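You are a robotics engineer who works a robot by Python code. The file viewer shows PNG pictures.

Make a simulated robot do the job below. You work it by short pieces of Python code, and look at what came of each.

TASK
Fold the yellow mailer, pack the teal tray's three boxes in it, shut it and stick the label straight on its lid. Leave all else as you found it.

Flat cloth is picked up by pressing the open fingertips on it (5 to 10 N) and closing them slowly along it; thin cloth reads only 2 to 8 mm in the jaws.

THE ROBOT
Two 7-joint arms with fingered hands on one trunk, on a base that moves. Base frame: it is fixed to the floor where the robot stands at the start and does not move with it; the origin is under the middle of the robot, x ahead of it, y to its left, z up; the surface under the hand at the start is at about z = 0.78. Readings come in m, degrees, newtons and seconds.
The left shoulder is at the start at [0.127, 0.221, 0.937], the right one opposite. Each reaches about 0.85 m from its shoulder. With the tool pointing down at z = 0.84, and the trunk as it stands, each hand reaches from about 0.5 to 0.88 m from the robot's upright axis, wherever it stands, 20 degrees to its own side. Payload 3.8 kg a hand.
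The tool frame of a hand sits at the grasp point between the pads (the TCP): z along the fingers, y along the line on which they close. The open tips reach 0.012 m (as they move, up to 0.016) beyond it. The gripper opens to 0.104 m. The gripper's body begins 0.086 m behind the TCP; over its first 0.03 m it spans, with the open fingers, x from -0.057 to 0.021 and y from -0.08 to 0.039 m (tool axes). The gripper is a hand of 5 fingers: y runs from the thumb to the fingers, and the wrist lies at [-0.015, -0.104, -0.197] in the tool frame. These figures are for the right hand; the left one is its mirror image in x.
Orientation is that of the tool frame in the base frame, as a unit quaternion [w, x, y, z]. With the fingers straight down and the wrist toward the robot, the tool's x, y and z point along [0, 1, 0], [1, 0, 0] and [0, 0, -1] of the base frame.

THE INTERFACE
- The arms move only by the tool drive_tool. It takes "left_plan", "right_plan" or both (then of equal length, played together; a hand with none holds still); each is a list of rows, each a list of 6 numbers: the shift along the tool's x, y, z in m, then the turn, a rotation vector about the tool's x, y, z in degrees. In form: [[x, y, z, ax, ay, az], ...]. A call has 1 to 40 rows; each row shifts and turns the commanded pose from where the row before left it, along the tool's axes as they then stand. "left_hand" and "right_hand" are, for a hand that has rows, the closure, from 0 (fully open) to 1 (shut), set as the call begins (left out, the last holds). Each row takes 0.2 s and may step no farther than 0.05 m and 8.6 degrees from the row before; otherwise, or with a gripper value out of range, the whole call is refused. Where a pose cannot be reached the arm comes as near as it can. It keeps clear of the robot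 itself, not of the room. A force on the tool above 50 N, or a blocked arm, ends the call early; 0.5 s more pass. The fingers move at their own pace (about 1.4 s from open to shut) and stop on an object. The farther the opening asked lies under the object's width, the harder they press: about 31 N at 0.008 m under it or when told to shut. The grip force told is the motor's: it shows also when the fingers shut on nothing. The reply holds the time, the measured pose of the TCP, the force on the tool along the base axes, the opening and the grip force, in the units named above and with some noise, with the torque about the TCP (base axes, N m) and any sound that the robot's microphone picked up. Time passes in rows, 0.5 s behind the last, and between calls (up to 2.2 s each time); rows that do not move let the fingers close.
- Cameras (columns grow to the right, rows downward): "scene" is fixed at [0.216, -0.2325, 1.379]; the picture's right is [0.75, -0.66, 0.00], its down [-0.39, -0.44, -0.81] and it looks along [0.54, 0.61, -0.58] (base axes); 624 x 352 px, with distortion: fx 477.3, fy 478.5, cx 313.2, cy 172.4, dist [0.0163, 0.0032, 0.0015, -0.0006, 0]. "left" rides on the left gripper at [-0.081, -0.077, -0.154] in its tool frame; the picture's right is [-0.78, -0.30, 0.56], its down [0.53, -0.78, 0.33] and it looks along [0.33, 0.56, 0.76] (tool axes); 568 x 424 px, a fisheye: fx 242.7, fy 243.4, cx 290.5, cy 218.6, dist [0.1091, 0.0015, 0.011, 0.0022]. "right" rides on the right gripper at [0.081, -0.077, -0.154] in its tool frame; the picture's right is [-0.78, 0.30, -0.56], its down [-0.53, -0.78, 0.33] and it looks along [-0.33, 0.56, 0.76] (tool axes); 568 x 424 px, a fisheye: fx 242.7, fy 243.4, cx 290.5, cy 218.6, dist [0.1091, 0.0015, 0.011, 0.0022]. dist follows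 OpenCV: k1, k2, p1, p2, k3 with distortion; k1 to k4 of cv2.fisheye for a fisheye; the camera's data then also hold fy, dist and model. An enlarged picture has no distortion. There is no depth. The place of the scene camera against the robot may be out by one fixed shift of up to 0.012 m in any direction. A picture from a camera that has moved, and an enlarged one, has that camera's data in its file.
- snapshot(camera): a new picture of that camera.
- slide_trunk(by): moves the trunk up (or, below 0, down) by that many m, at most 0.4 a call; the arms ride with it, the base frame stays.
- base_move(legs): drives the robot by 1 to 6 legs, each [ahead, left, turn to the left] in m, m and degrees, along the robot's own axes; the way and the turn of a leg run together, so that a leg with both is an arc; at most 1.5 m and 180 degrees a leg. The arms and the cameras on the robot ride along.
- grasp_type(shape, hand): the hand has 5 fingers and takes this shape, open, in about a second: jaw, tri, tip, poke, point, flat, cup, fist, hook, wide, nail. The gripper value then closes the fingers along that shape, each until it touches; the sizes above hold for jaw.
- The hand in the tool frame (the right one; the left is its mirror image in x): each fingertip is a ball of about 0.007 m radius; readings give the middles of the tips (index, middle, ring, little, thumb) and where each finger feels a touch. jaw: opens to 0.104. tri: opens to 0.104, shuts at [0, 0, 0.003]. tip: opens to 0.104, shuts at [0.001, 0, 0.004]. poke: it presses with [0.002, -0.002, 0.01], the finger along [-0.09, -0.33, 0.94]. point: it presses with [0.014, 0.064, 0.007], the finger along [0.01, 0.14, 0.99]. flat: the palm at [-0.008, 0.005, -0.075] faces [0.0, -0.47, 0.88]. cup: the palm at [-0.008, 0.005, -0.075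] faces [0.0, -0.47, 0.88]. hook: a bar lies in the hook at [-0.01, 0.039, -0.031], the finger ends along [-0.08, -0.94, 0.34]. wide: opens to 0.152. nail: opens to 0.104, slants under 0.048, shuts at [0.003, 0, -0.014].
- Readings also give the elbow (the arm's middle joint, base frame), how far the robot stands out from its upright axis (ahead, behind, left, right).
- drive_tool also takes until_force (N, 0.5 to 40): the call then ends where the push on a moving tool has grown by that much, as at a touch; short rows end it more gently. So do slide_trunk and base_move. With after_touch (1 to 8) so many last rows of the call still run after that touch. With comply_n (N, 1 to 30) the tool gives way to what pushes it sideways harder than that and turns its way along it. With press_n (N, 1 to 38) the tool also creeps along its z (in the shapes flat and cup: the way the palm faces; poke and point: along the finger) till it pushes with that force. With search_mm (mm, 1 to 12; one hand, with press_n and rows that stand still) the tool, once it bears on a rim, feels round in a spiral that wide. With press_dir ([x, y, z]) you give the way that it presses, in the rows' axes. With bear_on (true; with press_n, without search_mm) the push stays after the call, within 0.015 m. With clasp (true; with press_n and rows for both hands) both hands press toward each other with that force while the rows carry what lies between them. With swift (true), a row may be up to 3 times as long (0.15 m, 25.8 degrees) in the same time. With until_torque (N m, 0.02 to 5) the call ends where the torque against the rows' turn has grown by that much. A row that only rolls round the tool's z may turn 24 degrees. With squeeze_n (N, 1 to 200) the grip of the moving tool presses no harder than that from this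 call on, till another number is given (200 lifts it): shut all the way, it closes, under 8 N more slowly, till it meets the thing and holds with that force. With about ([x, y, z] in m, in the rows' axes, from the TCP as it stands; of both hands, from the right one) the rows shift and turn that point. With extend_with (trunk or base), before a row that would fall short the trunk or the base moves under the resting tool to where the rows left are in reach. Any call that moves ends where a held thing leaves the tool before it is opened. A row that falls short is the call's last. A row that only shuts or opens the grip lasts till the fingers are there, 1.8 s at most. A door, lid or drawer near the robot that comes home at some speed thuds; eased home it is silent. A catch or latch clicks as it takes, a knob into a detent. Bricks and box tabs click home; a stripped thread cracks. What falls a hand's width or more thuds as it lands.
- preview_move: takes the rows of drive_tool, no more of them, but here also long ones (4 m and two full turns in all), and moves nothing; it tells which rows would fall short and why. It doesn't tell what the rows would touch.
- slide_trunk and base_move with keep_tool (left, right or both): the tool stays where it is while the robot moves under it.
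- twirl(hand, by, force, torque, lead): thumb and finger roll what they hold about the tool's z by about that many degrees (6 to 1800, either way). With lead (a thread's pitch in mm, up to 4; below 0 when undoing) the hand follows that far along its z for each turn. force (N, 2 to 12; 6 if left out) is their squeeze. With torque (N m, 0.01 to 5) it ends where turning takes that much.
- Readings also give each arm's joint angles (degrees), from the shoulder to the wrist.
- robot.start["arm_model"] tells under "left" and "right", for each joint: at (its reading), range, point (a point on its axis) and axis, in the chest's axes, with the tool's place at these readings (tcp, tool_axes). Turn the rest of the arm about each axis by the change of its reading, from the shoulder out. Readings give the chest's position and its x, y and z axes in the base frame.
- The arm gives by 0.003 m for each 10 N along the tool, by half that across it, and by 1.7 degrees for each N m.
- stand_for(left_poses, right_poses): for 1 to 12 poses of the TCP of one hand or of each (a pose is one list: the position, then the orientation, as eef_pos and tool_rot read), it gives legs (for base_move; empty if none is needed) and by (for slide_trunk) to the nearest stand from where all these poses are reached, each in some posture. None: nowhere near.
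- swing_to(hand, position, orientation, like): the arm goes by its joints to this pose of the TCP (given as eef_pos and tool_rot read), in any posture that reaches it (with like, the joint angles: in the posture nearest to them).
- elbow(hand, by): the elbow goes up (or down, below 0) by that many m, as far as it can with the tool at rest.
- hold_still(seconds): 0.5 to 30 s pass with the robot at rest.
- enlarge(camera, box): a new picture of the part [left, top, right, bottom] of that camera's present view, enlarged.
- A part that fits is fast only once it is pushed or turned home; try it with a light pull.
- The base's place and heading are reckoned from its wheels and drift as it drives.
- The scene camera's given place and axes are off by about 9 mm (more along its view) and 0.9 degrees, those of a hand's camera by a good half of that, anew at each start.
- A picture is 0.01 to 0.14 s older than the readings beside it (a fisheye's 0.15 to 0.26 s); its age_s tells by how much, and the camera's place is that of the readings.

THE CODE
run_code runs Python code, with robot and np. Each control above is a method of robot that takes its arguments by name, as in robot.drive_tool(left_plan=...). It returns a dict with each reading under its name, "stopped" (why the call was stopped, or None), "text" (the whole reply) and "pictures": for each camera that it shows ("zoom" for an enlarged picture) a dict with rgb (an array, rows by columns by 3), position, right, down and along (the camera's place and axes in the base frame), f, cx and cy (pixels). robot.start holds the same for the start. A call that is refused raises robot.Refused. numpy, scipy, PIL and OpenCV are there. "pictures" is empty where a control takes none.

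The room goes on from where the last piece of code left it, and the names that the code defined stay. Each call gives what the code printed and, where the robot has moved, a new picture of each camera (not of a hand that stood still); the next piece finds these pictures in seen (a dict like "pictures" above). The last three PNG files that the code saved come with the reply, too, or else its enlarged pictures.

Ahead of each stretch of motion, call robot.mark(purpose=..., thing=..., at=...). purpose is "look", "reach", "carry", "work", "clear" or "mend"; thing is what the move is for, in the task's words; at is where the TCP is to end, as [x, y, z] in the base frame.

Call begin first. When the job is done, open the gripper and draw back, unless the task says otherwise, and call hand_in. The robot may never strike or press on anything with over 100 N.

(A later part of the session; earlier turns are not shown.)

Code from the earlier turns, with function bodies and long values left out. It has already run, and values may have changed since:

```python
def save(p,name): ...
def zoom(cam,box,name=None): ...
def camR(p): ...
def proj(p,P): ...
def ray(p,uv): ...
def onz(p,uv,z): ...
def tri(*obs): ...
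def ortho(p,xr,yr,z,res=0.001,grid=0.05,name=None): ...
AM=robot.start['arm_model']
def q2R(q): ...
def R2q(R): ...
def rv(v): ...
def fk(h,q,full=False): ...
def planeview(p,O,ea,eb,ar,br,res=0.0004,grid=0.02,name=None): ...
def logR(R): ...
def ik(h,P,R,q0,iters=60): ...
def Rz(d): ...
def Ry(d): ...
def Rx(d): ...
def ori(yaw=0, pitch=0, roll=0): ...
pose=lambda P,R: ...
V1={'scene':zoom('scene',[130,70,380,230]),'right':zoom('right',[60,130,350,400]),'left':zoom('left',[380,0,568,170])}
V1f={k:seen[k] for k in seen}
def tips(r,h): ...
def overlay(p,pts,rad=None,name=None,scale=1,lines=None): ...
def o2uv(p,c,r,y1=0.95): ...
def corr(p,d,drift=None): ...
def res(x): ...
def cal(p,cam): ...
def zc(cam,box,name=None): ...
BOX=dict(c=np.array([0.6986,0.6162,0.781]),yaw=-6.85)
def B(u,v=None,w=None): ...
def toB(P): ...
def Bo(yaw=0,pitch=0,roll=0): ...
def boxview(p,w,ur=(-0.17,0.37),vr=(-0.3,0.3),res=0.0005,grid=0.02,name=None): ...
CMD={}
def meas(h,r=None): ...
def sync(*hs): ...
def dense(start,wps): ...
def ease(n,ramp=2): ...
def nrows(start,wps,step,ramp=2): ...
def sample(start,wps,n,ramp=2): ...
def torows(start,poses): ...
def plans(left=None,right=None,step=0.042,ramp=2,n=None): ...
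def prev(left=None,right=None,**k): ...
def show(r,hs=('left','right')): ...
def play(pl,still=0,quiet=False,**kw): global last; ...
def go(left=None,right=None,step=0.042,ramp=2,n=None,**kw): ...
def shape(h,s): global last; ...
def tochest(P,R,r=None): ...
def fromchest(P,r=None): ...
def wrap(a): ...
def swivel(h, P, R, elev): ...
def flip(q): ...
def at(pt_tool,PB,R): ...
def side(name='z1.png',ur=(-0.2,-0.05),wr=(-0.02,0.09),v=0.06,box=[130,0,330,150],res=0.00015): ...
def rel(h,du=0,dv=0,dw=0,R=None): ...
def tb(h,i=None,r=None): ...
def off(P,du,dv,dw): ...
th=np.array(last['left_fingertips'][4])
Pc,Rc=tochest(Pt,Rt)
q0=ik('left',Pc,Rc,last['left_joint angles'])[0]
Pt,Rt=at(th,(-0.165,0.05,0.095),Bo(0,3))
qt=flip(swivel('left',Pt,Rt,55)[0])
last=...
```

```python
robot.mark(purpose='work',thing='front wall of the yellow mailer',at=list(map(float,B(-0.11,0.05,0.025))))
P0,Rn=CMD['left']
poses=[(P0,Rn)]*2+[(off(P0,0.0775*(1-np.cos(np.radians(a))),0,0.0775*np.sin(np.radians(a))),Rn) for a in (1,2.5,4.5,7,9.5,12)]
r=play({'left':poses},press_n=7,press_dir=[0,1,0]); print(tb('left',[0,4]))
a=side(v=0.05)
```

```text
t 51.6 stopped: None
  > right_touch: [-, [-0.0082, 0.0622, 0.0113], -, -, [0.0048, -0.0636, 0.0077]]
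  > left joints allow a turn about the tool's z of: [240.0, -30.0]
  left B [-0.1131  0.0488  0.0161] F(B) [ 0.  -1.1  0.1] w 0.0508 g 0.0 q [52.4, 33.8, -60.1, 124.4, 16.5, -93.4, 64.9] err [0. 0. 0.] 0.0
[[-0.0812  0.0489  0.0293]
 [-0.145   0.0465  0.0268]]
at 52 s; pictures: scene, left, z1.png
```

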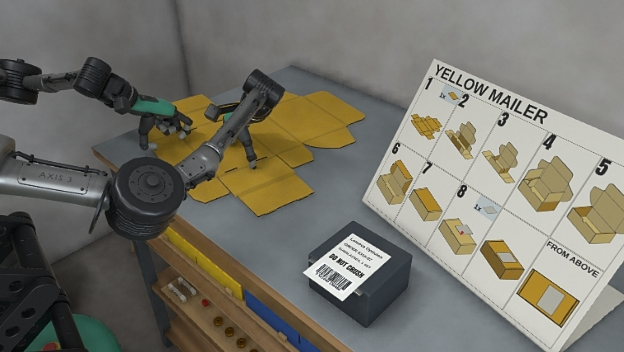

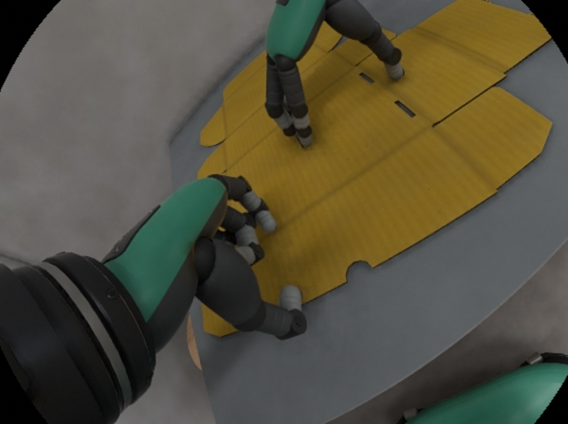

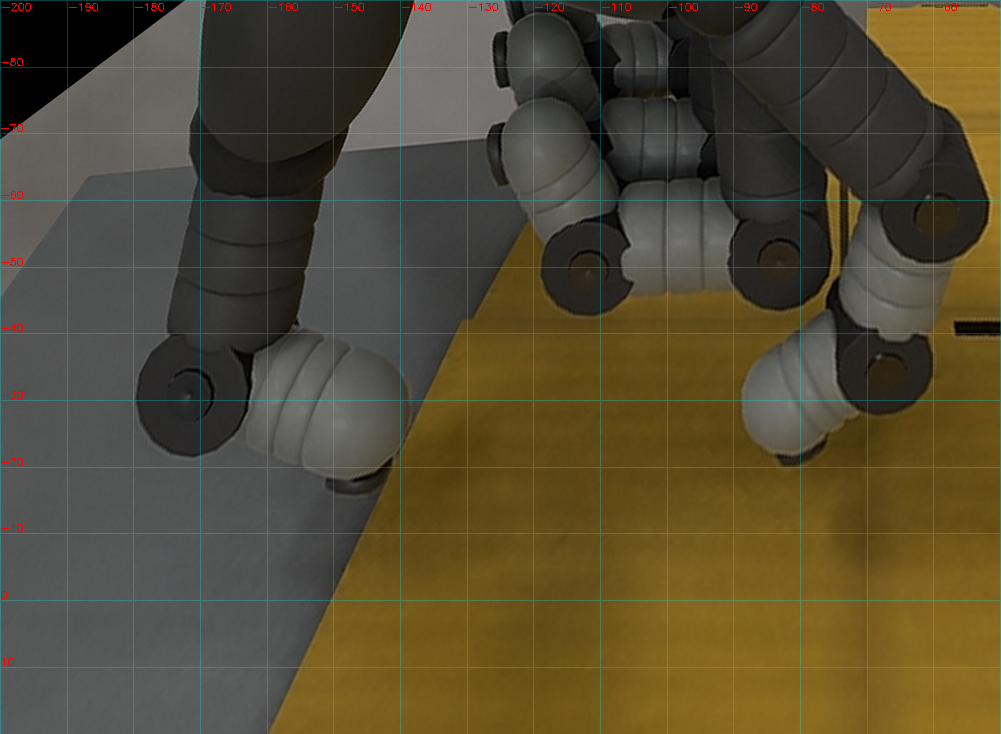

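```python
robot.mark(purpose='work',thing='front wall of the yellow mailer',at=list(map(float,B(-0.09,0.05,0.06))))
r=go(left=[at(th,(-0.157,0.05,0.02),Bo(0,3)),at(th,(-0.161,0.05,0.0108),Bo(0,3))],step=0.008,ramp=1,quiet=True); print(tb('left',[0,4]))
r=go(left=[rel('left',0.010,0,-0.0005)],n=4,ramp=0,until_force=5); print(tb('left',[0,4]))
P0,Rn=CMD['left']
poses=[(P0,Rn)]*2+[(off(P0,0.0775*(1-np.cos(np.radians(a))),0,0.0775*np.sin(np.radians(a))),Rn) for a in (1,2.5,5,8,12,16,20,25,30,35,40,45,49,51)]
r=play({'left':poses},press_n=8,press_dir=[0,1,0],bear_on=True); print(tb('left',[0,4]))
a=side(v=0.05,box=[100,0,330,150],wr=(-0.01,0.12))
```

```text
[[-0.0962  0.0509  0.0144]
 [-0.1628  0.0505  0.0112]]
t 54.8 stopped: None
  > left_touch: [-, -, -, -, [0.0036, -0.0298, -0.0039]]
  > right_touch: [-, [-0.0081, 0.0623, 0.0101], -, -, [0.0048, -0.0629, 0.0079]]
  > left joints allow a turn about the tool's z of: [240.0, -30.0]
  left B [-0.1173  0.0518  0.0011] F(B) [-1.1 -0.2  0.2] w 0.0515 g 0.0 q [50.5, 34.5, -61.0, 124.0, 14.7, -91.5, 65.4] err [-1.1  2.   1.1] 0.2
[[-0.0854  0.052   0.0143]
 [-0.152   0.0516  0.0111]]
t 58.6 stopped: None
  > right_touch: [-, [-0.0082, 0.0631, 0.0109], -, -, [0.0041, -0.063, 0.0084]]
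  > left joints allow a turn about the tool's z of: [230.0, -30.0]
  left B [-0.0713  0.0504  0.0625] F(B) [-0.5 -0.5  0.6] w 0.052 g 0.1 q [58.3, 29.6, -54.7, 118.2, 22.3, -95.6, 59.0] err [0. 0. 0.] 0.0
[[-0.0394  0.0505  0.0757]
 [-0.106   0.0502  0.0725]]
at 59 s; pictures: scene, left, z1.png
```

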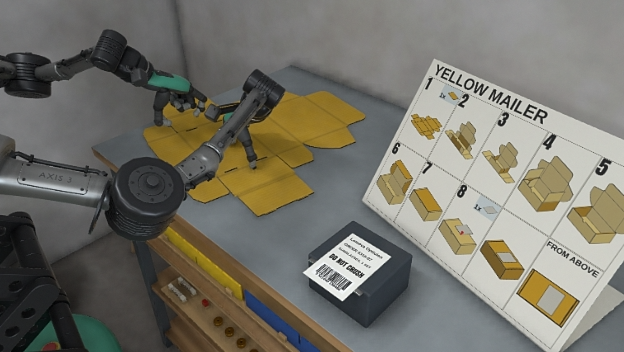

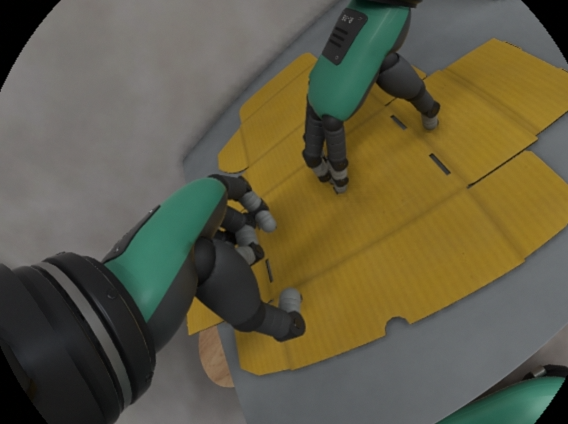

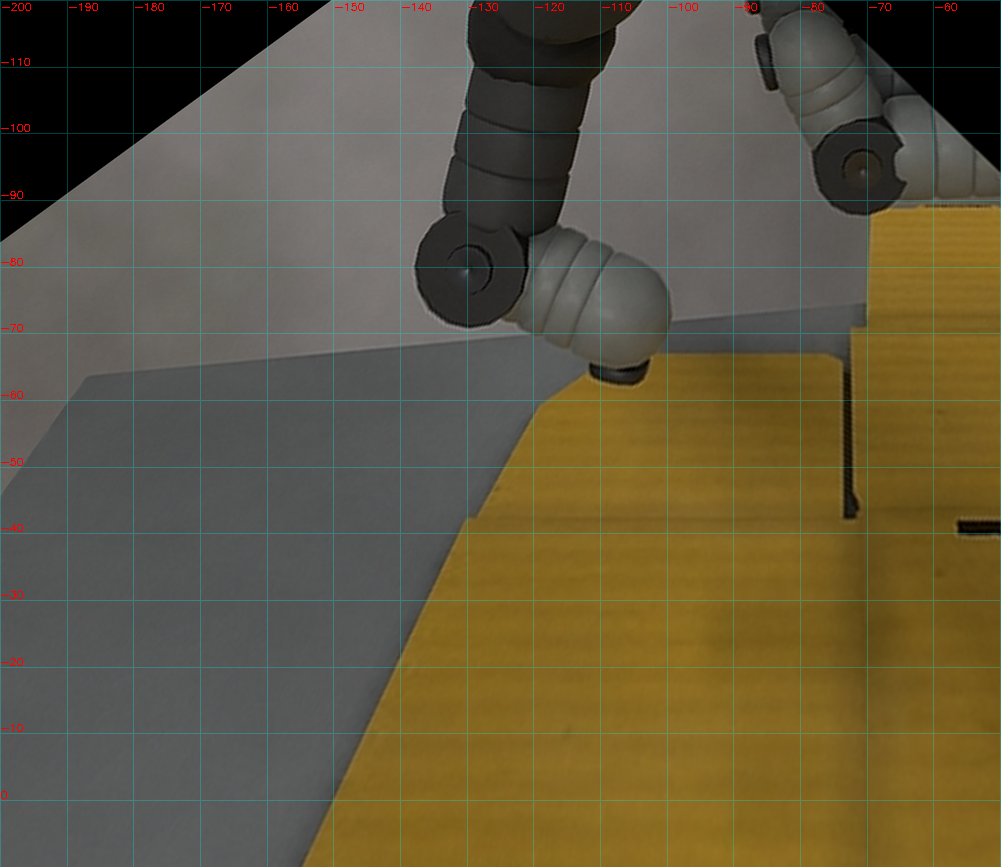

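```python
pr=cal(V1['right'],'right'); pl_=cal(V1f['left'],'left'); ps=cal(V1['scene'],'scene')
ortho(cal(V1f['right'],'right'),(0.40,1.12),(0.45,0.95),0.779,res=0.0007,name='z1.png')
a=zc('scene',[70,90,250,260]); ortho(a,(0.40,1.12),(0.45,0.95),0.779,res=0.0007,name='z2.png')
# table edges from the first right picture
def o3(p0,p1,c,r): return onz(p1,o2uv(p0,c,r),0.779)
E=[o3(V1['right'],pr,*cr) for cr in [(122,130),(146,440),(165,680),(180,880),(205,911),(430,893),(928,853)]]
print(np.array(E))
```

```text
[[1.0176 0.8646 0.779 ]
 [0.7969 0.8472 0.779 ]
 [0.6275 0.8335 0.779 ]
 [0.4872 0.8228 0.779 ]
 [0.4655 0.8053 0.779 ]
 [0.4779 0.6476 0.779 ]
 [0.5057 0.2979 0.779 ]]
at 61 s; pictures: z1.png, z2.png
```

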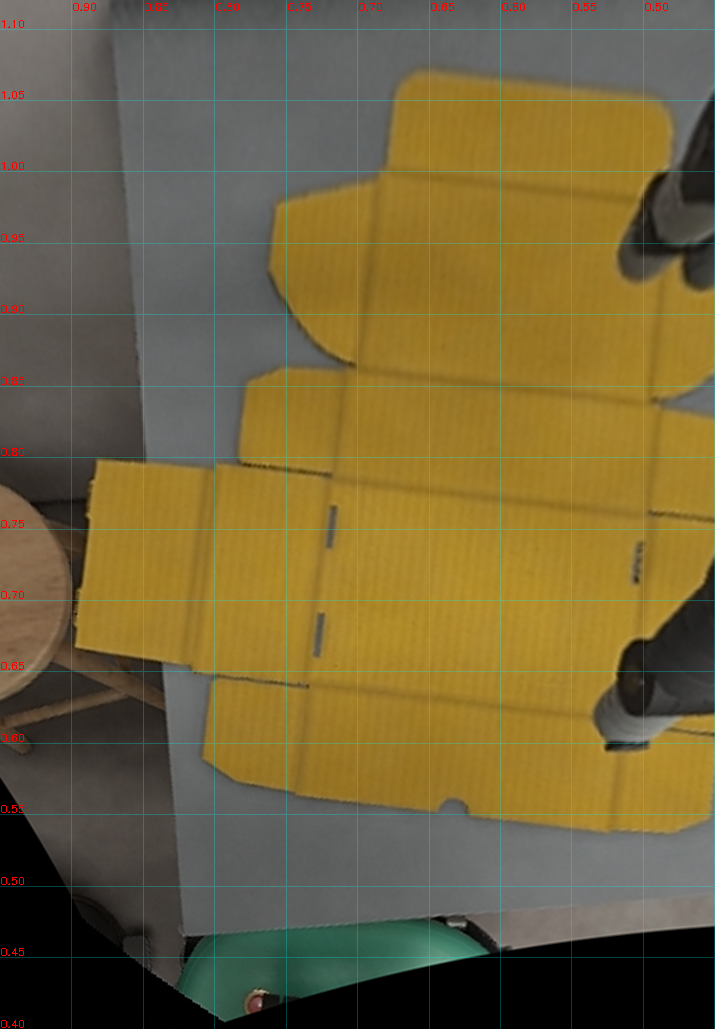

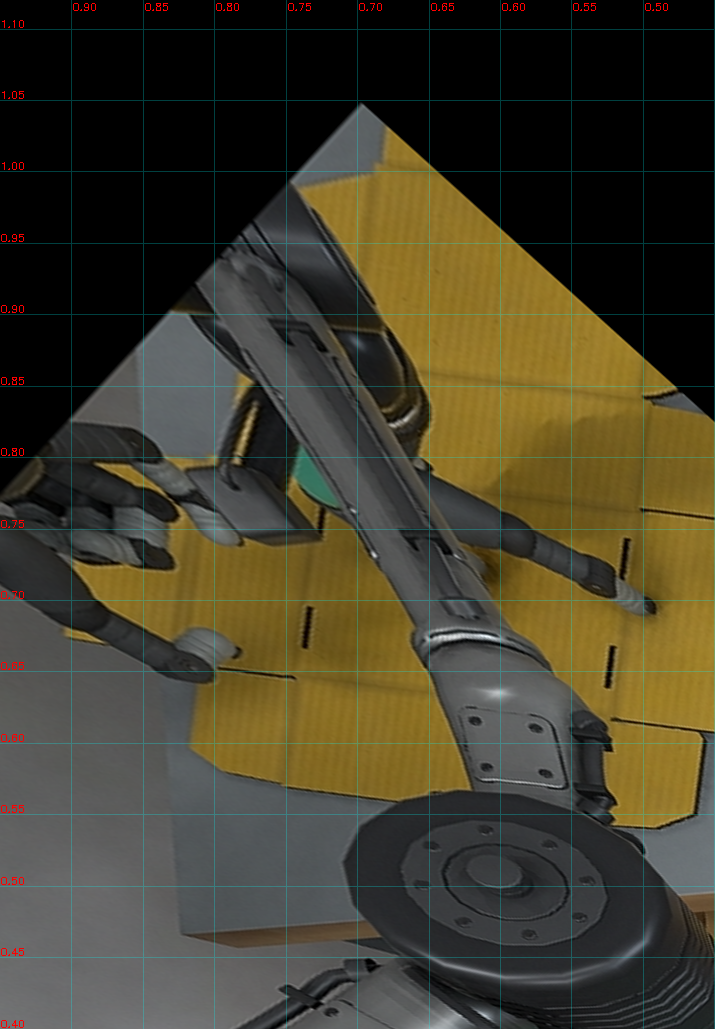

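```python
BOXF=dict(c=np.array([0.5956,0.7189,0.779]),yaw=11.0)
dB=np.array([-0.069,0.055,0]); leg=Rz(5.5)@dB; print(leg)
Rh_box=(toB(meas('right')[0]),)
old=dict(BOX); BOX=dict(c=BOXF['c']-dB,yaw=11.0)
robot.mark(purpose='carry',thing='yellow mailer to the table corner',at=list(map(float,B(Rh_box[0])+dB)))
wl=[at(th,(-0.175,0.06,0.045),Bo(-12,22))]
sync('left'); prev(wl)
r=go(left=wl,left_hand=0.55)
CMD['right']=(meas('right')[0],ori(old['yaw']+90))
wr=[(B(Rh_box[0]),Bo(90))]; pl=plans(right=wr,step=0.016)
pl['right']=[CMD['right']]*3+pl['right']
r=play(pl,press_n=9,bear_on=True)
```

```text
[-0.074   0.0481  0.    ]
4 rows: every row is in reach
left fingertips at the last pose, as now bent (base frame): [[0.559, 0.687, 0.849], [0.511, 0.697, 0.869], [0.506, 0.713, 0.875], [0.502, 0.724, 0.881], [0.496, 0.688, 0.825]]
t 62.6 stopped: None
  > right_touch: [-, [-0.0081, 0.0632, 0.0119], -, -, [0.0047, -0.063, 0.0082]]
  > left joints allow a turn about the tool's z of: [20.0, -50.0]
  left B [-0.1255  0.0484  0.048 ] F(B) [-0.7  0.8 -0.2] w 0.0477 g 0.0 q [47.4, 35.7, -73.4, 140.3, -14.9, -103.7, 76.0] err [14.1 -3.8  1.4] 0.2
t 65.8 stopped: None
  > right_touch: [-, [-0.0083, 0.0639, 0.0117], -, -, -]
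  > right joints allow a turn about the tool's z of: [160.0, -40.0]
  right B [ 0.0052 -0.0712  0.0139] F(B) [ 0.8 -2.6  8.2] w 0.0988 g 0.1 q [74.7, 18.0, -56.3, 61.7, 91.3, -84.8, -72.5] err [0. 0. 0.] 0.0
at 66 s; pictures: scene, right, left
```

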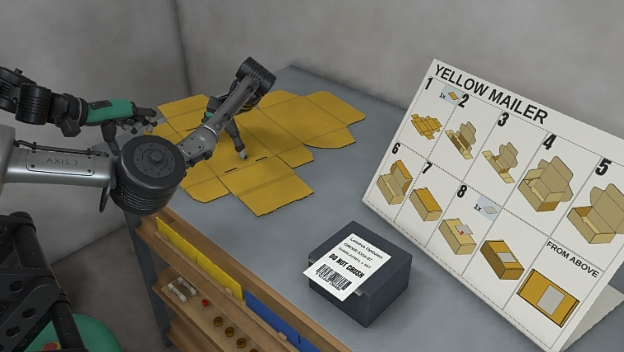

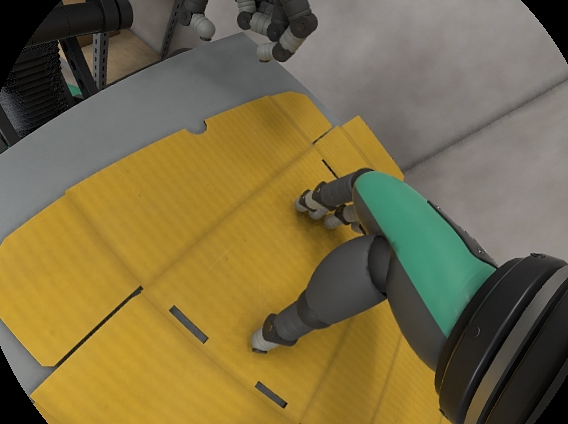

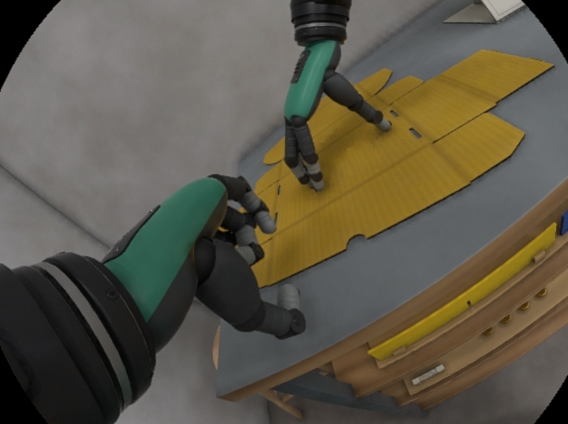

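```python
show(last,('left',)); BOX1=dict(BOX); BOX=dict(old)
robot.mark(purpose='mend',thing='grip on the yellow mailer floor',at=list(map(float,B(0.0,-0.085,0.0))))
shape('right','wide'); sync('right')
r=go(right=[(B(0.0,-0.085,0.003),Bo(90))],step=0.025,right_hand=0.0); print(last['right_fingertips'],tb('right'))
```

```text
t 65.8 stopped: None
  > right_touch: [-, [-0.0083, 0.0639, 0.0117], -, -, -]
  > right joints allow a turn about the tool's z of: [160.0, -40.0]
  left B [-0.1234  0.0478  0.047 ] F(B) [-0.4  0.6  0.7] w 0.0477 g 0.1 q [47.5, 35.4, -73.2, 140.2, -14.4, -103.8, 75.6] err [16.2 -4.4  0.4] 0.4
right wide [[0.006, 0.0819, -0.0134], [-0.0108, 0.0819, -0.0137], [-0.0279, 0.0804, -0.0142], [-0.0439, 0.0738, -0.0337], [0.0004, -0.0836, -0.0149]] 0.1499
t 68.6 stopped: None
  > right joints allow a turn about the tool's z of: [220.0, -50.0]
  right B [ 0.001  -0.0842  0.0023] F(B) [ 0.7 -0.5 -1.7] w 0.1515 g 0.0 q [69.0, 29.0, -53.1, 72.0, 87.8, -77.3, -59.1] err [ 1.   0.8 -0.7] 0.0
[[0.006, 0.0834, -0.0154], [-0.0112, 0.0827, -0.0131], [-0.028, 0.083, -0.0169], [-0.0449, 0.0756, -0.0356], [0.0002, -0.0831, -0.0159]] [[-0.0049 -0.0008  0.0177]
 [ 0.0123 -0.0015  0.0154]
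 [ 0.0291 -0.0012  0.0192]
 [ 0.046  -0.0086  0.0379]
 [ 0.0008 -0.1673  0.0182]]
at 69 s; pictures: scene, right
```

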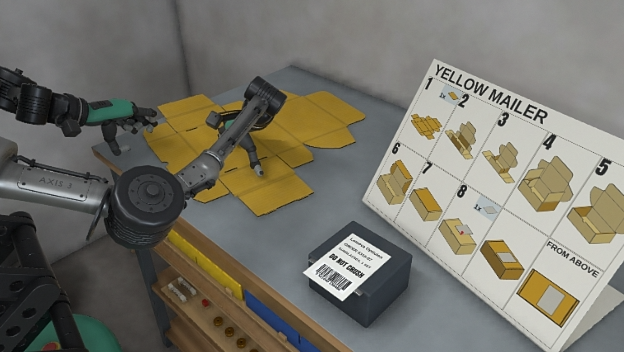

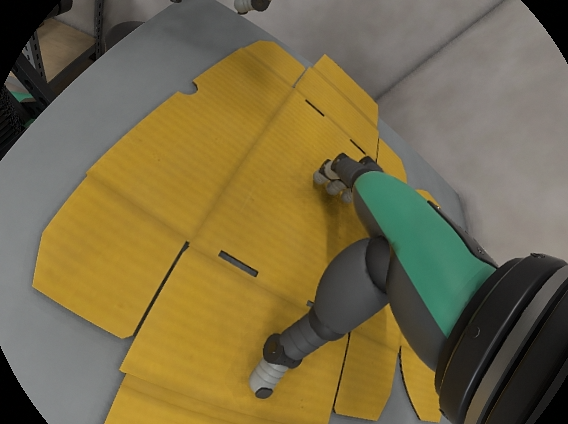

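```python
b=zc('left',[260,50,440,200],'z1.png')
Rb=Rz(BOX['yaw']); planeview(b,B(0.0,0,0),-Rb[:,1],-Rb[:,2],(-0.04,0.2),(-0.1,0.01),0.0002,0.01,'z2.png')
```

```text
at 69 s; pictures: z1.png, z2.png
```

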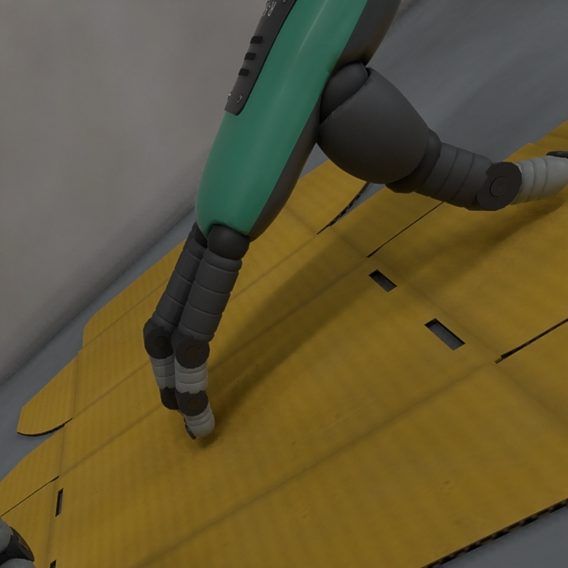

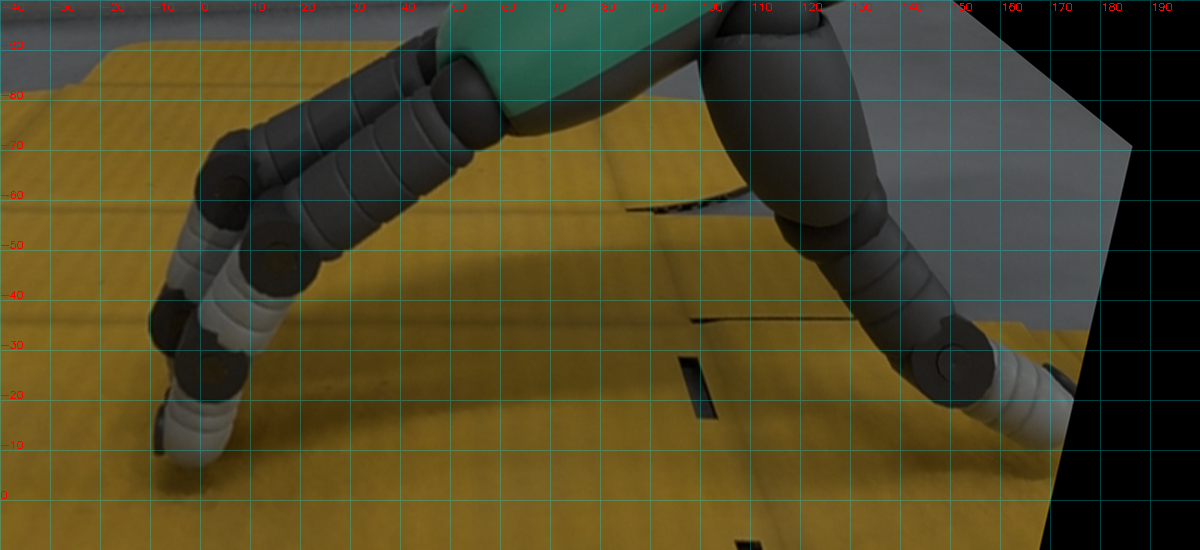

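```python
ixw=np.array([0.006,0.0834,-0.0154])
robot.mark(purpose='carry',thing='yellow mailer to the table corner',at=[0.59,0.63,0.775])
r=go(right=[at(ixw,(0.0,0.0,0.012),Bo(90,0,-16))],step=0.03,quiet=True); print(tb('right'))
Pw=CMD['right'][0]; PwB=toB(Pw)
r=play({'right':[]},still=5,press_n=9,bear_on=True); print(tb('right'))
CMD['right']=(CMD['right'][0],Bo(90,0,-16)); PwB=toB(CMD['right'][0]); BOX=dict(BOX1)
pl=plans(right=[(B(PwB),Bo(90,0,-16))],step=0.014)
r=play(pl,press_n=9,bear_on=True,press_dir=list(map(float,Bo(90,0,-16).T@np.array([0,0,-1.]))))
a=zc('right',[0,30,400,424]); boxview(a,0.004,ur=(-0.2,0.2),name='z1.png')
```

```text
[[ 0.0021  0.0006  0.0113]
 [ 0.0193 -0.0001  0.0138]
 [ 0.0344  0.0002  0.0221]
 [ 0.0455 -0.0072  0.0447]
 [ 0.0073 -0.1659  0.0133]]
t 71.5 stopped: None
  > left_mean force: [0.16, 0.2, -0.1]
  > right_mean force: [-1.88, -0.72, 6.53]
  > right_touch: [[0.009, 0.0879, -0.0105], -, -, -, [0.0021, -0.0836, -0.0105]]
  > right joints allow a turn about the tool's z of: [200.0, -130.0]
  right B [ 0.0137 -0.0834 -0.0049] F(B) [-4.2 -1.9  9.3] w 0.1515 g 0.1 q [63.1, 34.5, -52.3, 84.3, 79.6, -64.2, -61.0] err [0. 0. 0.] 0.0
[[ 0.0042  0.0001  0.0085]
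 [ 0.0209 -0.0008  0.0115]
 [ 0.0361 -0.0006  0.0197]
 [ 0.0472 -0.0068  0.0438]
 [ 0.009  -0.1674  0.0095]]
t 74.0 stopped: None
  > right_touch: [[0.0101, 0.0871, -0.0105], -, -, -, [0.0027, -0.0848, -0.0088]]
  > right joints allow a turn about the tool's z of: [200.0, -110.0]
  right B [ 0.0134 -0.0847 -0.0045] F(B) [ 0.2 -3.7  9.3] w 0.1516 g 0.1 q [66.3, 26.4, -53.8, 76.8, 85.7, -71.6, -77.1] err [0. 0. 0.] 0.0
at 74 s; pictures: scene, right, z1.png
```

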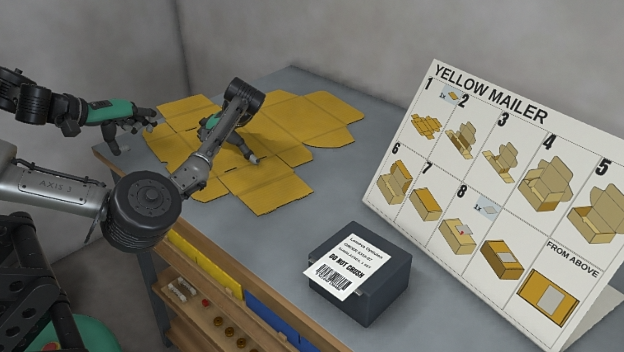

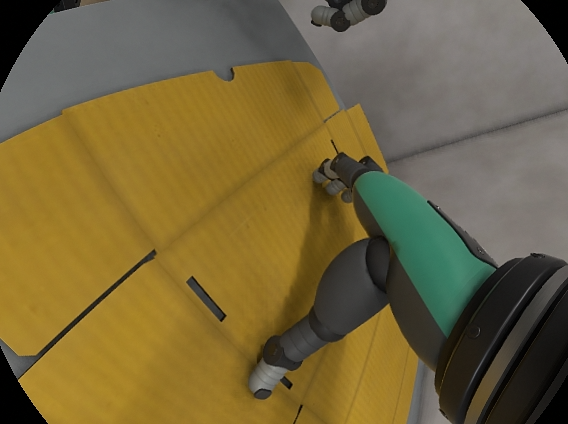

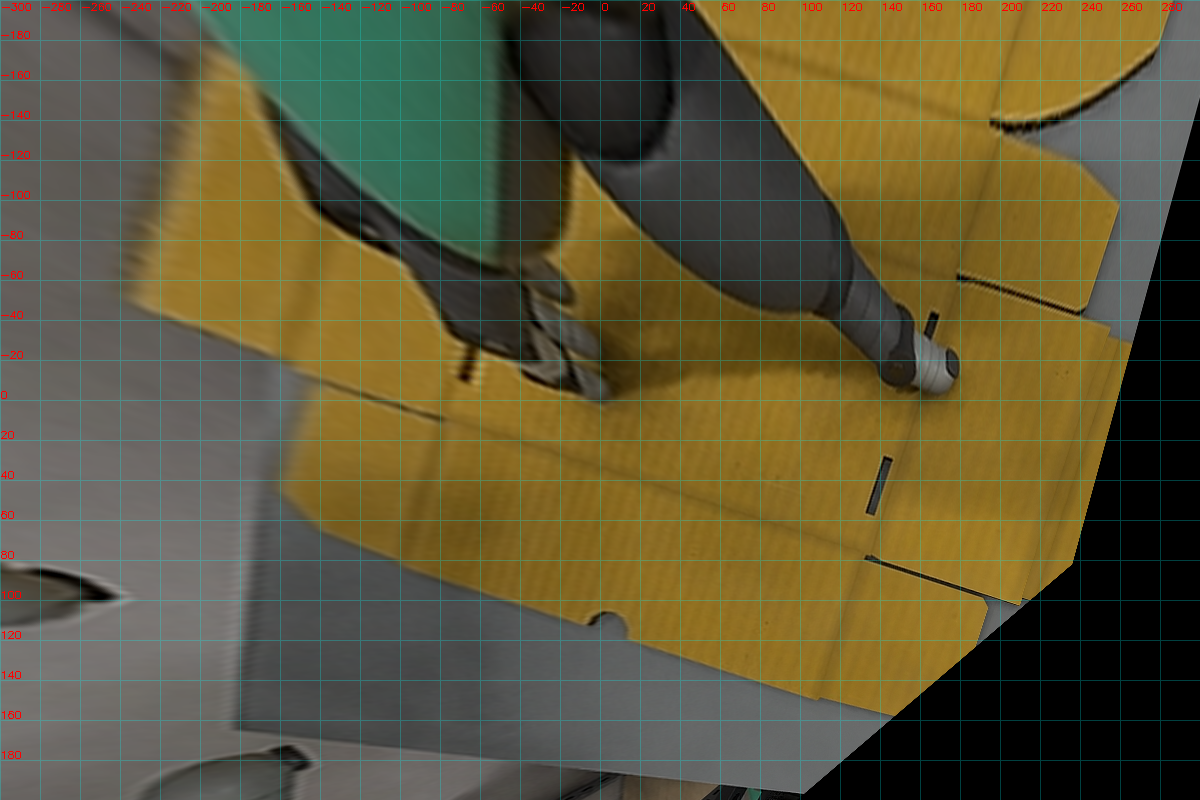

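```python
BOXF=dict(c=np.array([0.5968,0.7291,0.779]),yaw=6.0)
BOX=dict(BOXF); wr=[rel('right',0,0,0.025),at(ixw,(-0.015,0.015,0.04),Bo(90,0,-35))]
BOX=dict(old)
PIN=(-0.035,0.248,0.003)
robot.mark(purpose='reach',thing='overhanging side panel of the yellow mailer',at=list(map(float,B(*PIN))))
shape('left','jaw'); sync('left')
wl=[(np.array([0.53,0.83,0.885]),ori(-32,42)),(B(-0.11,0.33,0.05),Bo(-57,70)),(B(-0.08,0.32,0.005),Bo(-60,78))]
p=prev(wl+[(B(*PIN),Bo(-60,78))],wr)
```

```text
left jaw [[-0.0063, 0.057, 0.0038], [0.0115, 0.0549, 0.004], [0.0278, 0.0514, 0.0019], [0.0432, 0.0469, -0.0139], [-0.0017, -0.0586, 0.0025]] 0.0998
17 rows: left hand would fall short: row 2, 3, 4, 5, 6, 7, 8, 9, 10, 11, 12, 13 (row 2: joint 4 at its end (1 is at the shoulder); short by 0.021 m and 4.0 degrees; another posture of the arm reaches the last pose; with extend_with the robot looks for a place from which the rows are in reach)
left fingertips at the last pose, as now bent (base frame): [[0.691, 0.853, 0.838], [0.707, 0.859, 0.836], [0.722, 0.868, 0.833], [0.729, 0.889, 0.831], [0.686, 0.878, 0.724]]
right fingertips at the last pose, as now bent (base frame): [[0.58, 0.743, 0.813], [0.594, 0.745, 0.822], [0.606, 0.746, 0.835], [0.609, 0.74, 0.861], [0.602, 0.577, 0.819]]
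at 75 s; pictures: scene, left
```

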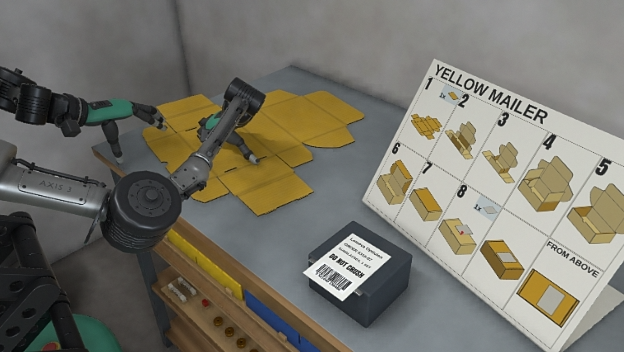

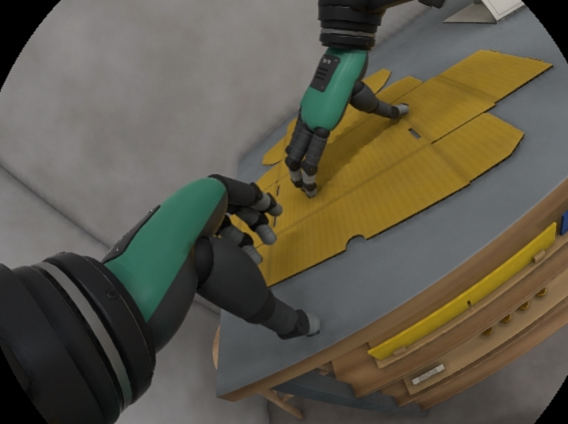

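```python
def wd(h,P,R):
    s=1 if h=='left' else -1; W=P+R@np.array([0.015*s,-0.104,-0.197]); return round(float(np.linalg.norm(W-fromchest(AM[h]['point'][1]))),3)
wl=[(np.array([0.60,0.76,0.865]),ori(-15,22)),(np.array([0.655,0.90,0.86]),ori(-42,42)),(B(-0.075,0.335,0.04),Bo(-57,68)),(B(-0.075,0.32,0.008),Bo(-60,78)),(B(*PIN),Bo(-60,78))]
print([wd('left',*w) for w in [CMD['left']]+wl])
p=prev(wl,wr)
```

```text
[0.27, 0.255, 0.372, 0.544, 0.585, 0.581]
18 rows: every row is in reach
left fingertips at the last pose, as now bent (base frame): [[0.691, 0.853, 0.838], [0.707, 0.859, 0.836], [0.722, 0.868, 0.833], [0.729, 0.889, 0.831], [0.686, 0.878, 0.724]]
right fingertips at the last pose, as now bent (base frame): [[0.58, 0.743, 0.813], [0.594, 0.745, 0.822], [0.606, 0.746, 0.835], [0.609, 0.741, 0.861], [0.602, 0.577, 0.819]]
at 75 s; pictures: scene
```

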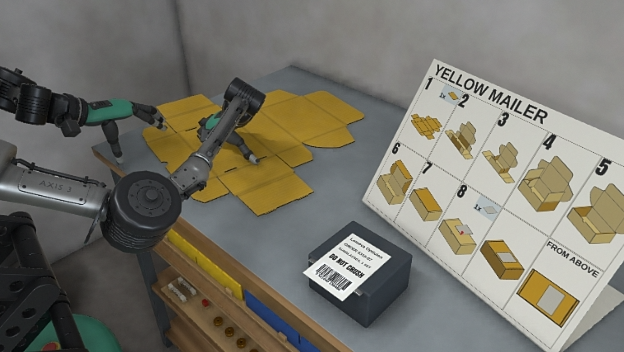

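```python
r=go(left=wl,right=wr,left_hand=0.35); print(tb('left')); print(tb('right'))
```

```text
t 80.3 stopped: None
  > left joints allow a turn about the tool's z of: [70.0, -110.0]
  > right joints allow a turn about the tool's z of: [90.0, -220.0]
  left B [-0.0372  0.2479  0.0003] F(B) [-0.5 -0.2 -0.4] w 0.0668 g 0.0 q [28.9, 19.6, 10.5, 53.7, 132.3, -88.9, -107.2] err [-2.2 -0.1 -2.7] 0.1
  right B [-0.1002  0.0326  0.027 ] F(B) [-0.4  0.2  0.1] w 0.1517 g 0.0 q [53.6, 35.6, -57.2, 116.6, 55.1, -56.4, -49.4] err [ 0.3  0.6 -3.8] 0.4
[[-0.0366  0.2334  0.0386]
 [-0.0218  0.2425  0.0387]
 [-0.0086  0.2552  0.0412]
 [-0.0027  0.2718  0.0445]
 [-0.04    0.2524 -0.0404]]
[[-0.1328  0.1096  0.0355]
 [-0.1174  0.1136  0.0437]
 [-0.1061  0.1166  0.0564]
 [-0.1022  0.1115  0.0829]
 [-0.0897 -0.0503  0.0398]]
at 80 s; pictures: scene, right, left
```

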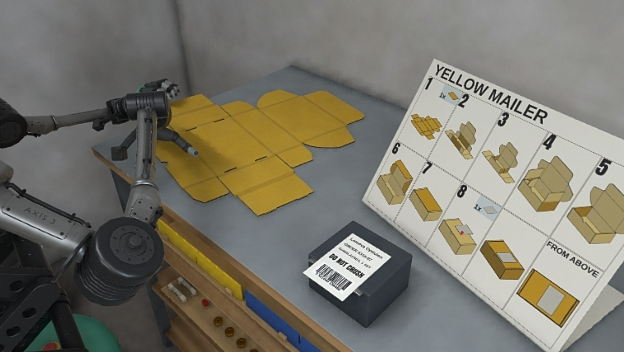

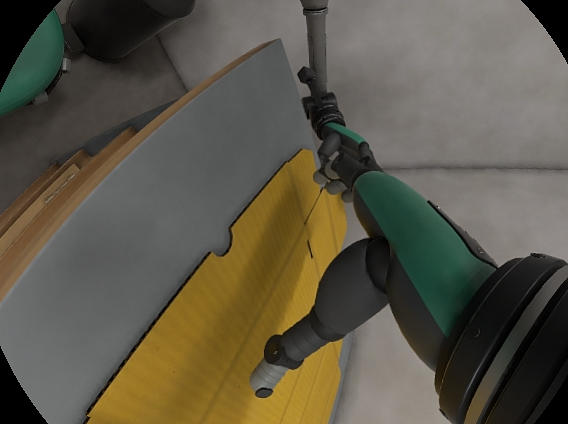

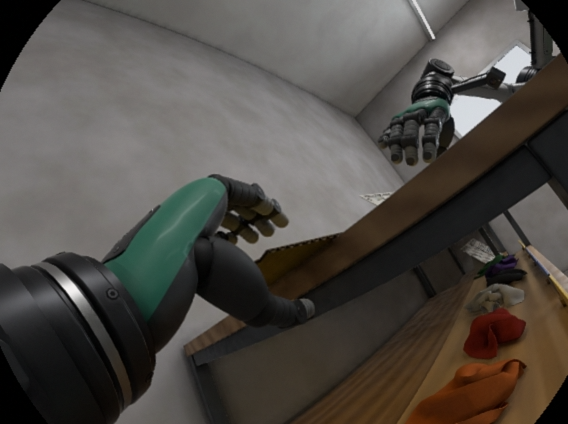

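```python
robot.mark(purpose='carry',thing='yellow mailer to the table corner',at=[0.536,0.972,0.785])
r=go(left=[rel('left',0,0,0.003)],n=5,ramp=0,left_hand=1.0,squeeze_n=22); print(tb('left'))
PB=toB(CMD['left'][0]); BOX=dict(BOXF)
r=go(left=[(B(PB+np.array([0,0,0.002])),Bo(-60,78))],step=0.022)
a=zc('scene',[70,70,330,230],'z1.png'); boxview(a,0.005,ur=(-0.2,0.4),res=0.0006,name='z2.png')
```

```text
t 84.5 stopped: None
  > left_touch: [[-0.0042, 0.0029, 0.0047], [0.0094, 0.0023, 0.0041], [0.0269, -0.0004, 0.0013], -, [-0.0001, -0.0025, 0.002]]
  > left joints allow a turn about the tool's z of: [70.0, -110.0]
  left B [-0.0372  0.2484  0.0065] F(B) [ 0.1 -0.4  0.1] w 0.0 g 21.8 q [28.1, 19.7, 10.9, 55.8, 132.3, -88.2, -106.2] err [-2.2  0.4  0.5] 0.2
[[-0.0384  0.2419  0.0119]
 [-0.0266  0.2495  0.0127]
 [-0.0138  0.2613  0.0116]
 [-0.0054  0.2797  0.0124]
 [-0.0362  0.2479 -0.0006]]
t 87.1 stopped: None
  > left_touch: [[-0.0041, 0.0022, 0.0055], [0.0102, 0.0025, 0.0056], [0.0271, 0.0, 0.0011], [0.0421, -0.0026, -0.0085], [0.0004, -0.0012, 0.0024]]
  > left joints allow a turn about the tool's z of: [90.0, -120.0]
  left B [-0.0377  0.2507  0.009 ] F(B) [ 0.3 -0.3  0.4] w 0.0 g 21.7 q [-8.8, 17.3, 32.6, 86.7, 142.2, -87.1, -104.5] err [-2.7  2.7  1. ] 0.3
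at 87 s; pictures: scene, left, z1.png, z2.png
```

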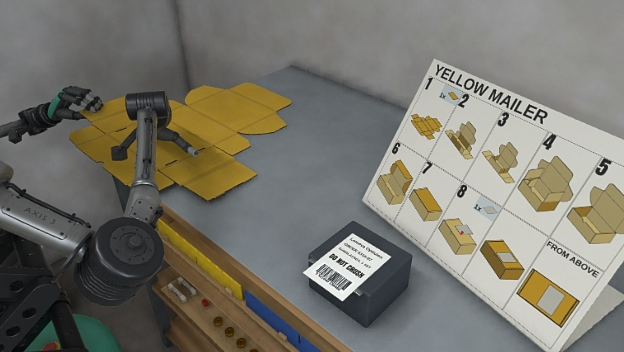

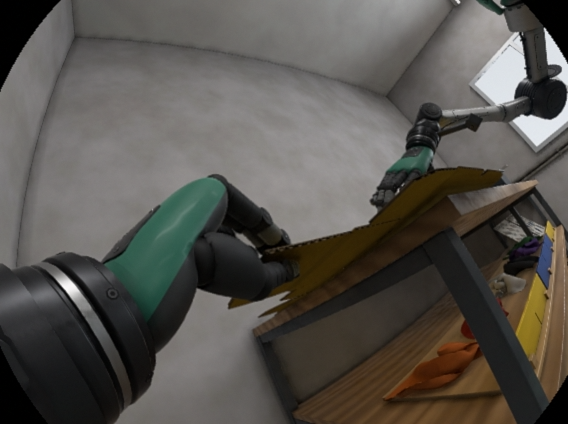

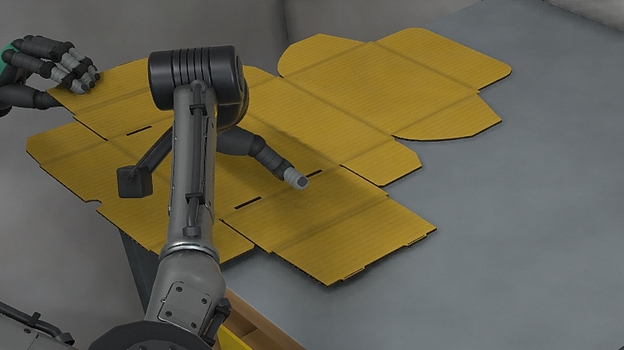

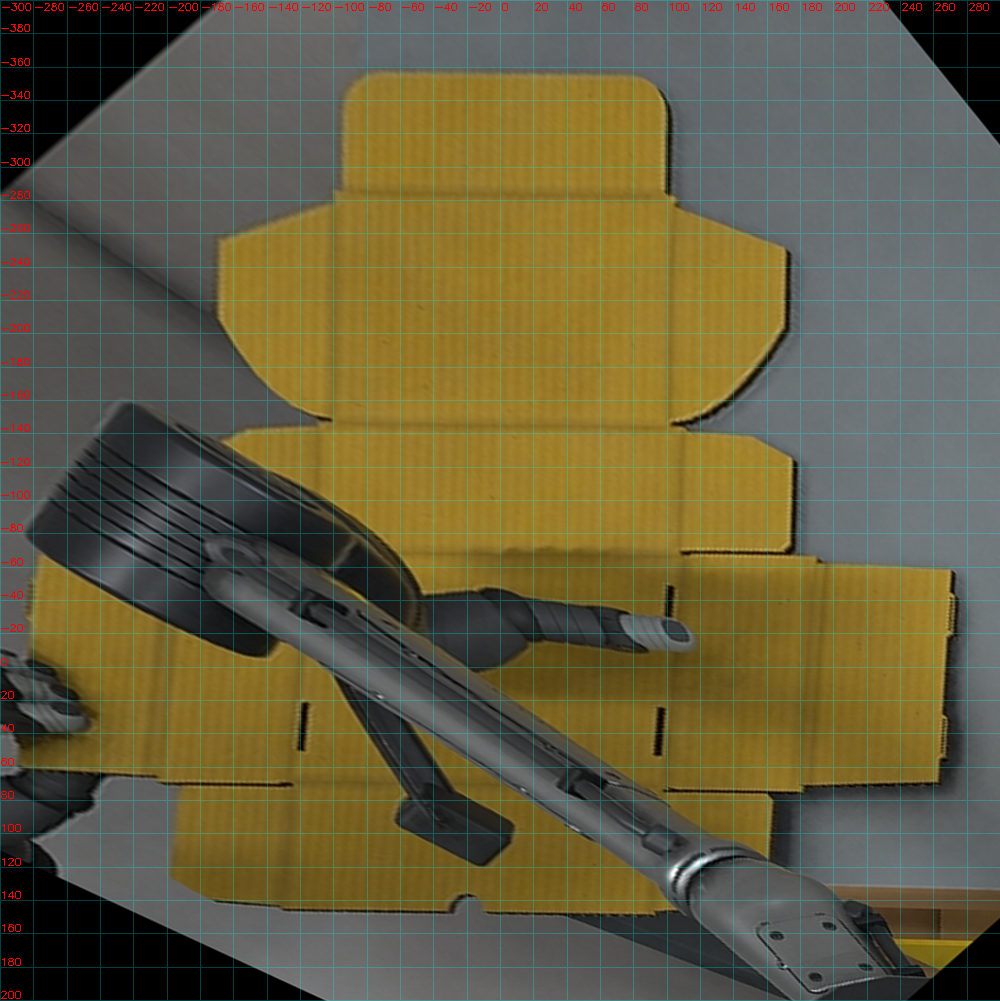

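```python
robot.mark(purpose='clear',thing='side panel of the yellow mailer',at=list(map(float,B(-0.03,0.34,0.0))))
pl=plans(left=[(B(-0.06,0.305,0.003),Bo(-62,74)),(B(-0.02,0.35,0.0),Bo(-70,58))],step=0.03)
pl['left']=[CMD['left']]*3+pl['left']
r=play(pl,left_hand=0.6,squeeze_n=200)
shape('left','flat')
a=zc('scene',[70,70,330,230]); boxview(a,0.005,ur=(-0.2,0.4),res=0.0006,name='z2.png')
print(tb('left'))
```

```text
t 91.0 stopped: None
  > left joints allow a turn about the tool's z of: [70.0, -100.0]
  left B [-0.0224  0.3519  0.0016] F(B) [ 0.9 -0.3 -0.1] w 0.0423 g 0.1 q [-3.7, 39.9, 32.7, 69.7, 136.6, -97.2, -98.7] err [-2.4  1.9  1.6] 0.2
left flat [[-0.011, 0.0951, -0.0236], [0.0107, 0.1031, -0.0158], [0.0322, 0.0944, -0.0198], [0.0544, 0.0735, -0.0331], [-0.0465, 0.0521, -0.0467]] 0.096
[[-0.0223  0.3196  0.0947]
 [ 0.0018  0.3169  0.0973]
 [ 0.0192  0.3319  0.092 ]
 [ 0.0323  0.3605  0.0812]
 [-0.0703  0.347   0.0705]]
at 92 s; pictures: scene, left, z2.png
```

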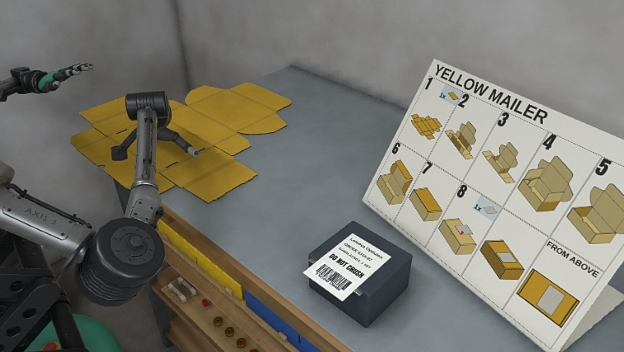

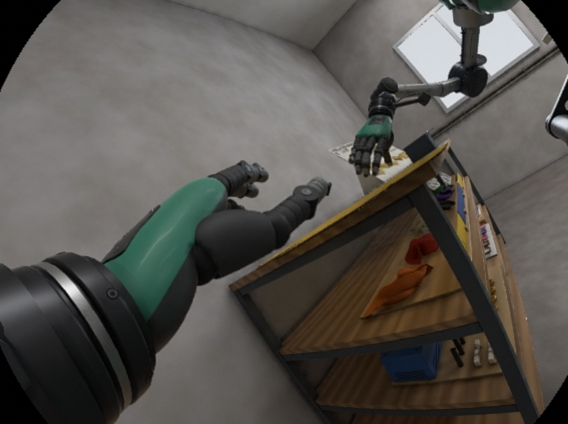

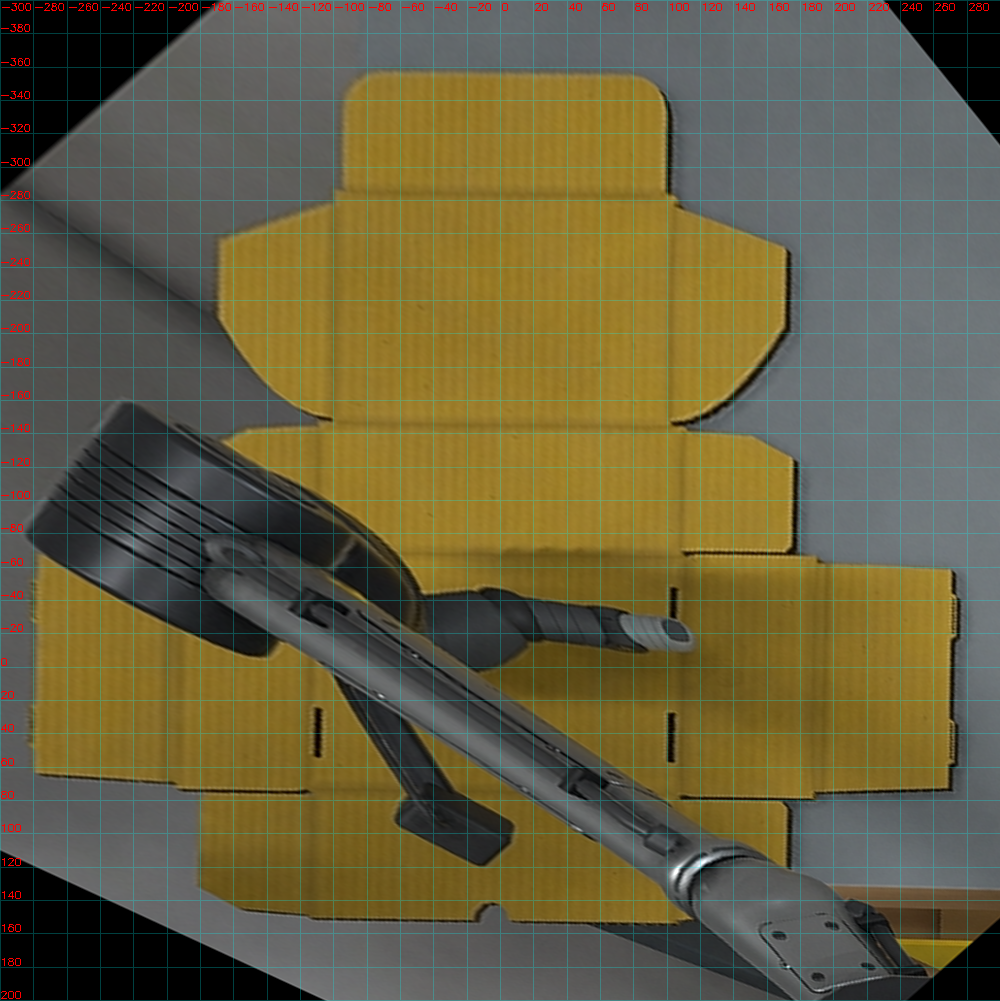

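```python
BOX=dict(c=B(-0.0035,0.003,0),yaw=5.3)
thf=np.array(last['left_fingertips'][4])
def arcB(a,r=0.065,o=0.010):  # point behind the back wall at fold angle a
    a=np.radians(a); return (0.0715+r*np.cos(a)+o*np.sin(a), 0.002+r*np.sin(a)-o*np.cos(a))
wA=[at(thf,(0.06,0.35,0.02),Bo(-78,42)),at(thf,(0.10,0.27,-0.022),Bo(-82,36)),at(thf,(0.100,0.167,-0.022),Bo(-82,36))]
wB=[at(thf,(0.103,0.165,0.006),Bo(-82,33,10)),at(thf,(0.125,0.115,0.018),Bo(-82,31,10))]+[at(thf,(arcB(a)[0],0.098,arcB(a)[1]),Bo(-82,26,6)) for a in (45,62)]
wC=[at(thf,(arcB(a)[0],0.098,arcB(a)[1]),Bo(-82,24,4)) for a in (80,95,110,120)]
print([wd('left',*w) for w in wA+wB+wC]); prev(wA+wB+wC)
for w in wA[-1:]+wB: print(np.array([toB(w[0]+w[1]@np.array(t)) for t in last['left_fingertips']]+[toB(w[0]+w[1]@np.array([-0.081,-0.077,-0.154]))]).round(3).tolist())
```

```text
[0.645, 0.651, 0.611, 0.583, 0.579, 0.562, 0.545, 0.525, 0.509, 0.493, 0.484]
16 rows: left hand would fall short: row 4, 5 (row 4: the arm is stretched; short by 0.019 m and 3.0 degrees; another posture of the arm reaches the last pose; with extend_with the robot looks for a place from which the rows are in reach)
left fingertips at the last pose, as now bent (base frame): [[0.675, 0.795, 0.841], [0.699, 0.791, 0.84], [0.717, 0.805, 0.841], [0.733, 0.834, 0.846], [0.629, 0.833, 0.843]]
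[[0.142, 0.124, -0.015], [0.165, 0.116, -0.017], [0.185, 0.128, -0.019], [0.203, 0.156, -0.02], [0.1, 0.167, -0.022], [0.043, 0.328, -0.011]]
[[0.144, 0.122, 0.016], [0.167, 0.114, 0.018], [0.187, 0.126, 0.02], [0.205, 0.154, 0.024], [0.103, 0.165, 0.006], [0.043, 0.325, 0.019]]
[[0.166, 0.072, 0.026], [0.189, 0.064, 0.028], [0.209, 0.076, 0.03], [0.227, 0.104, 0.035], [0.125, 0.115, 0.018], [0.064, 0.274, 0.037]]
[[0.166, 0.055, 0.043], [0.19, 0.047, 0.041], [0.21, 0.06, 0.044], [0.228, 0.087, 0.049], [0.125, 0.098, 0.041], [0.064, 0.254, 0.077]]
[[0.153, 0.055, 0.057], [0.176, 0.047, 0.055], [0.196, 0.06, 0.057], [0.214, 0.087, 0.062], [0.111, 0.098, 0.055], [0.05, 0.254, 0.091]]
at 92 s; pictures: scene
```

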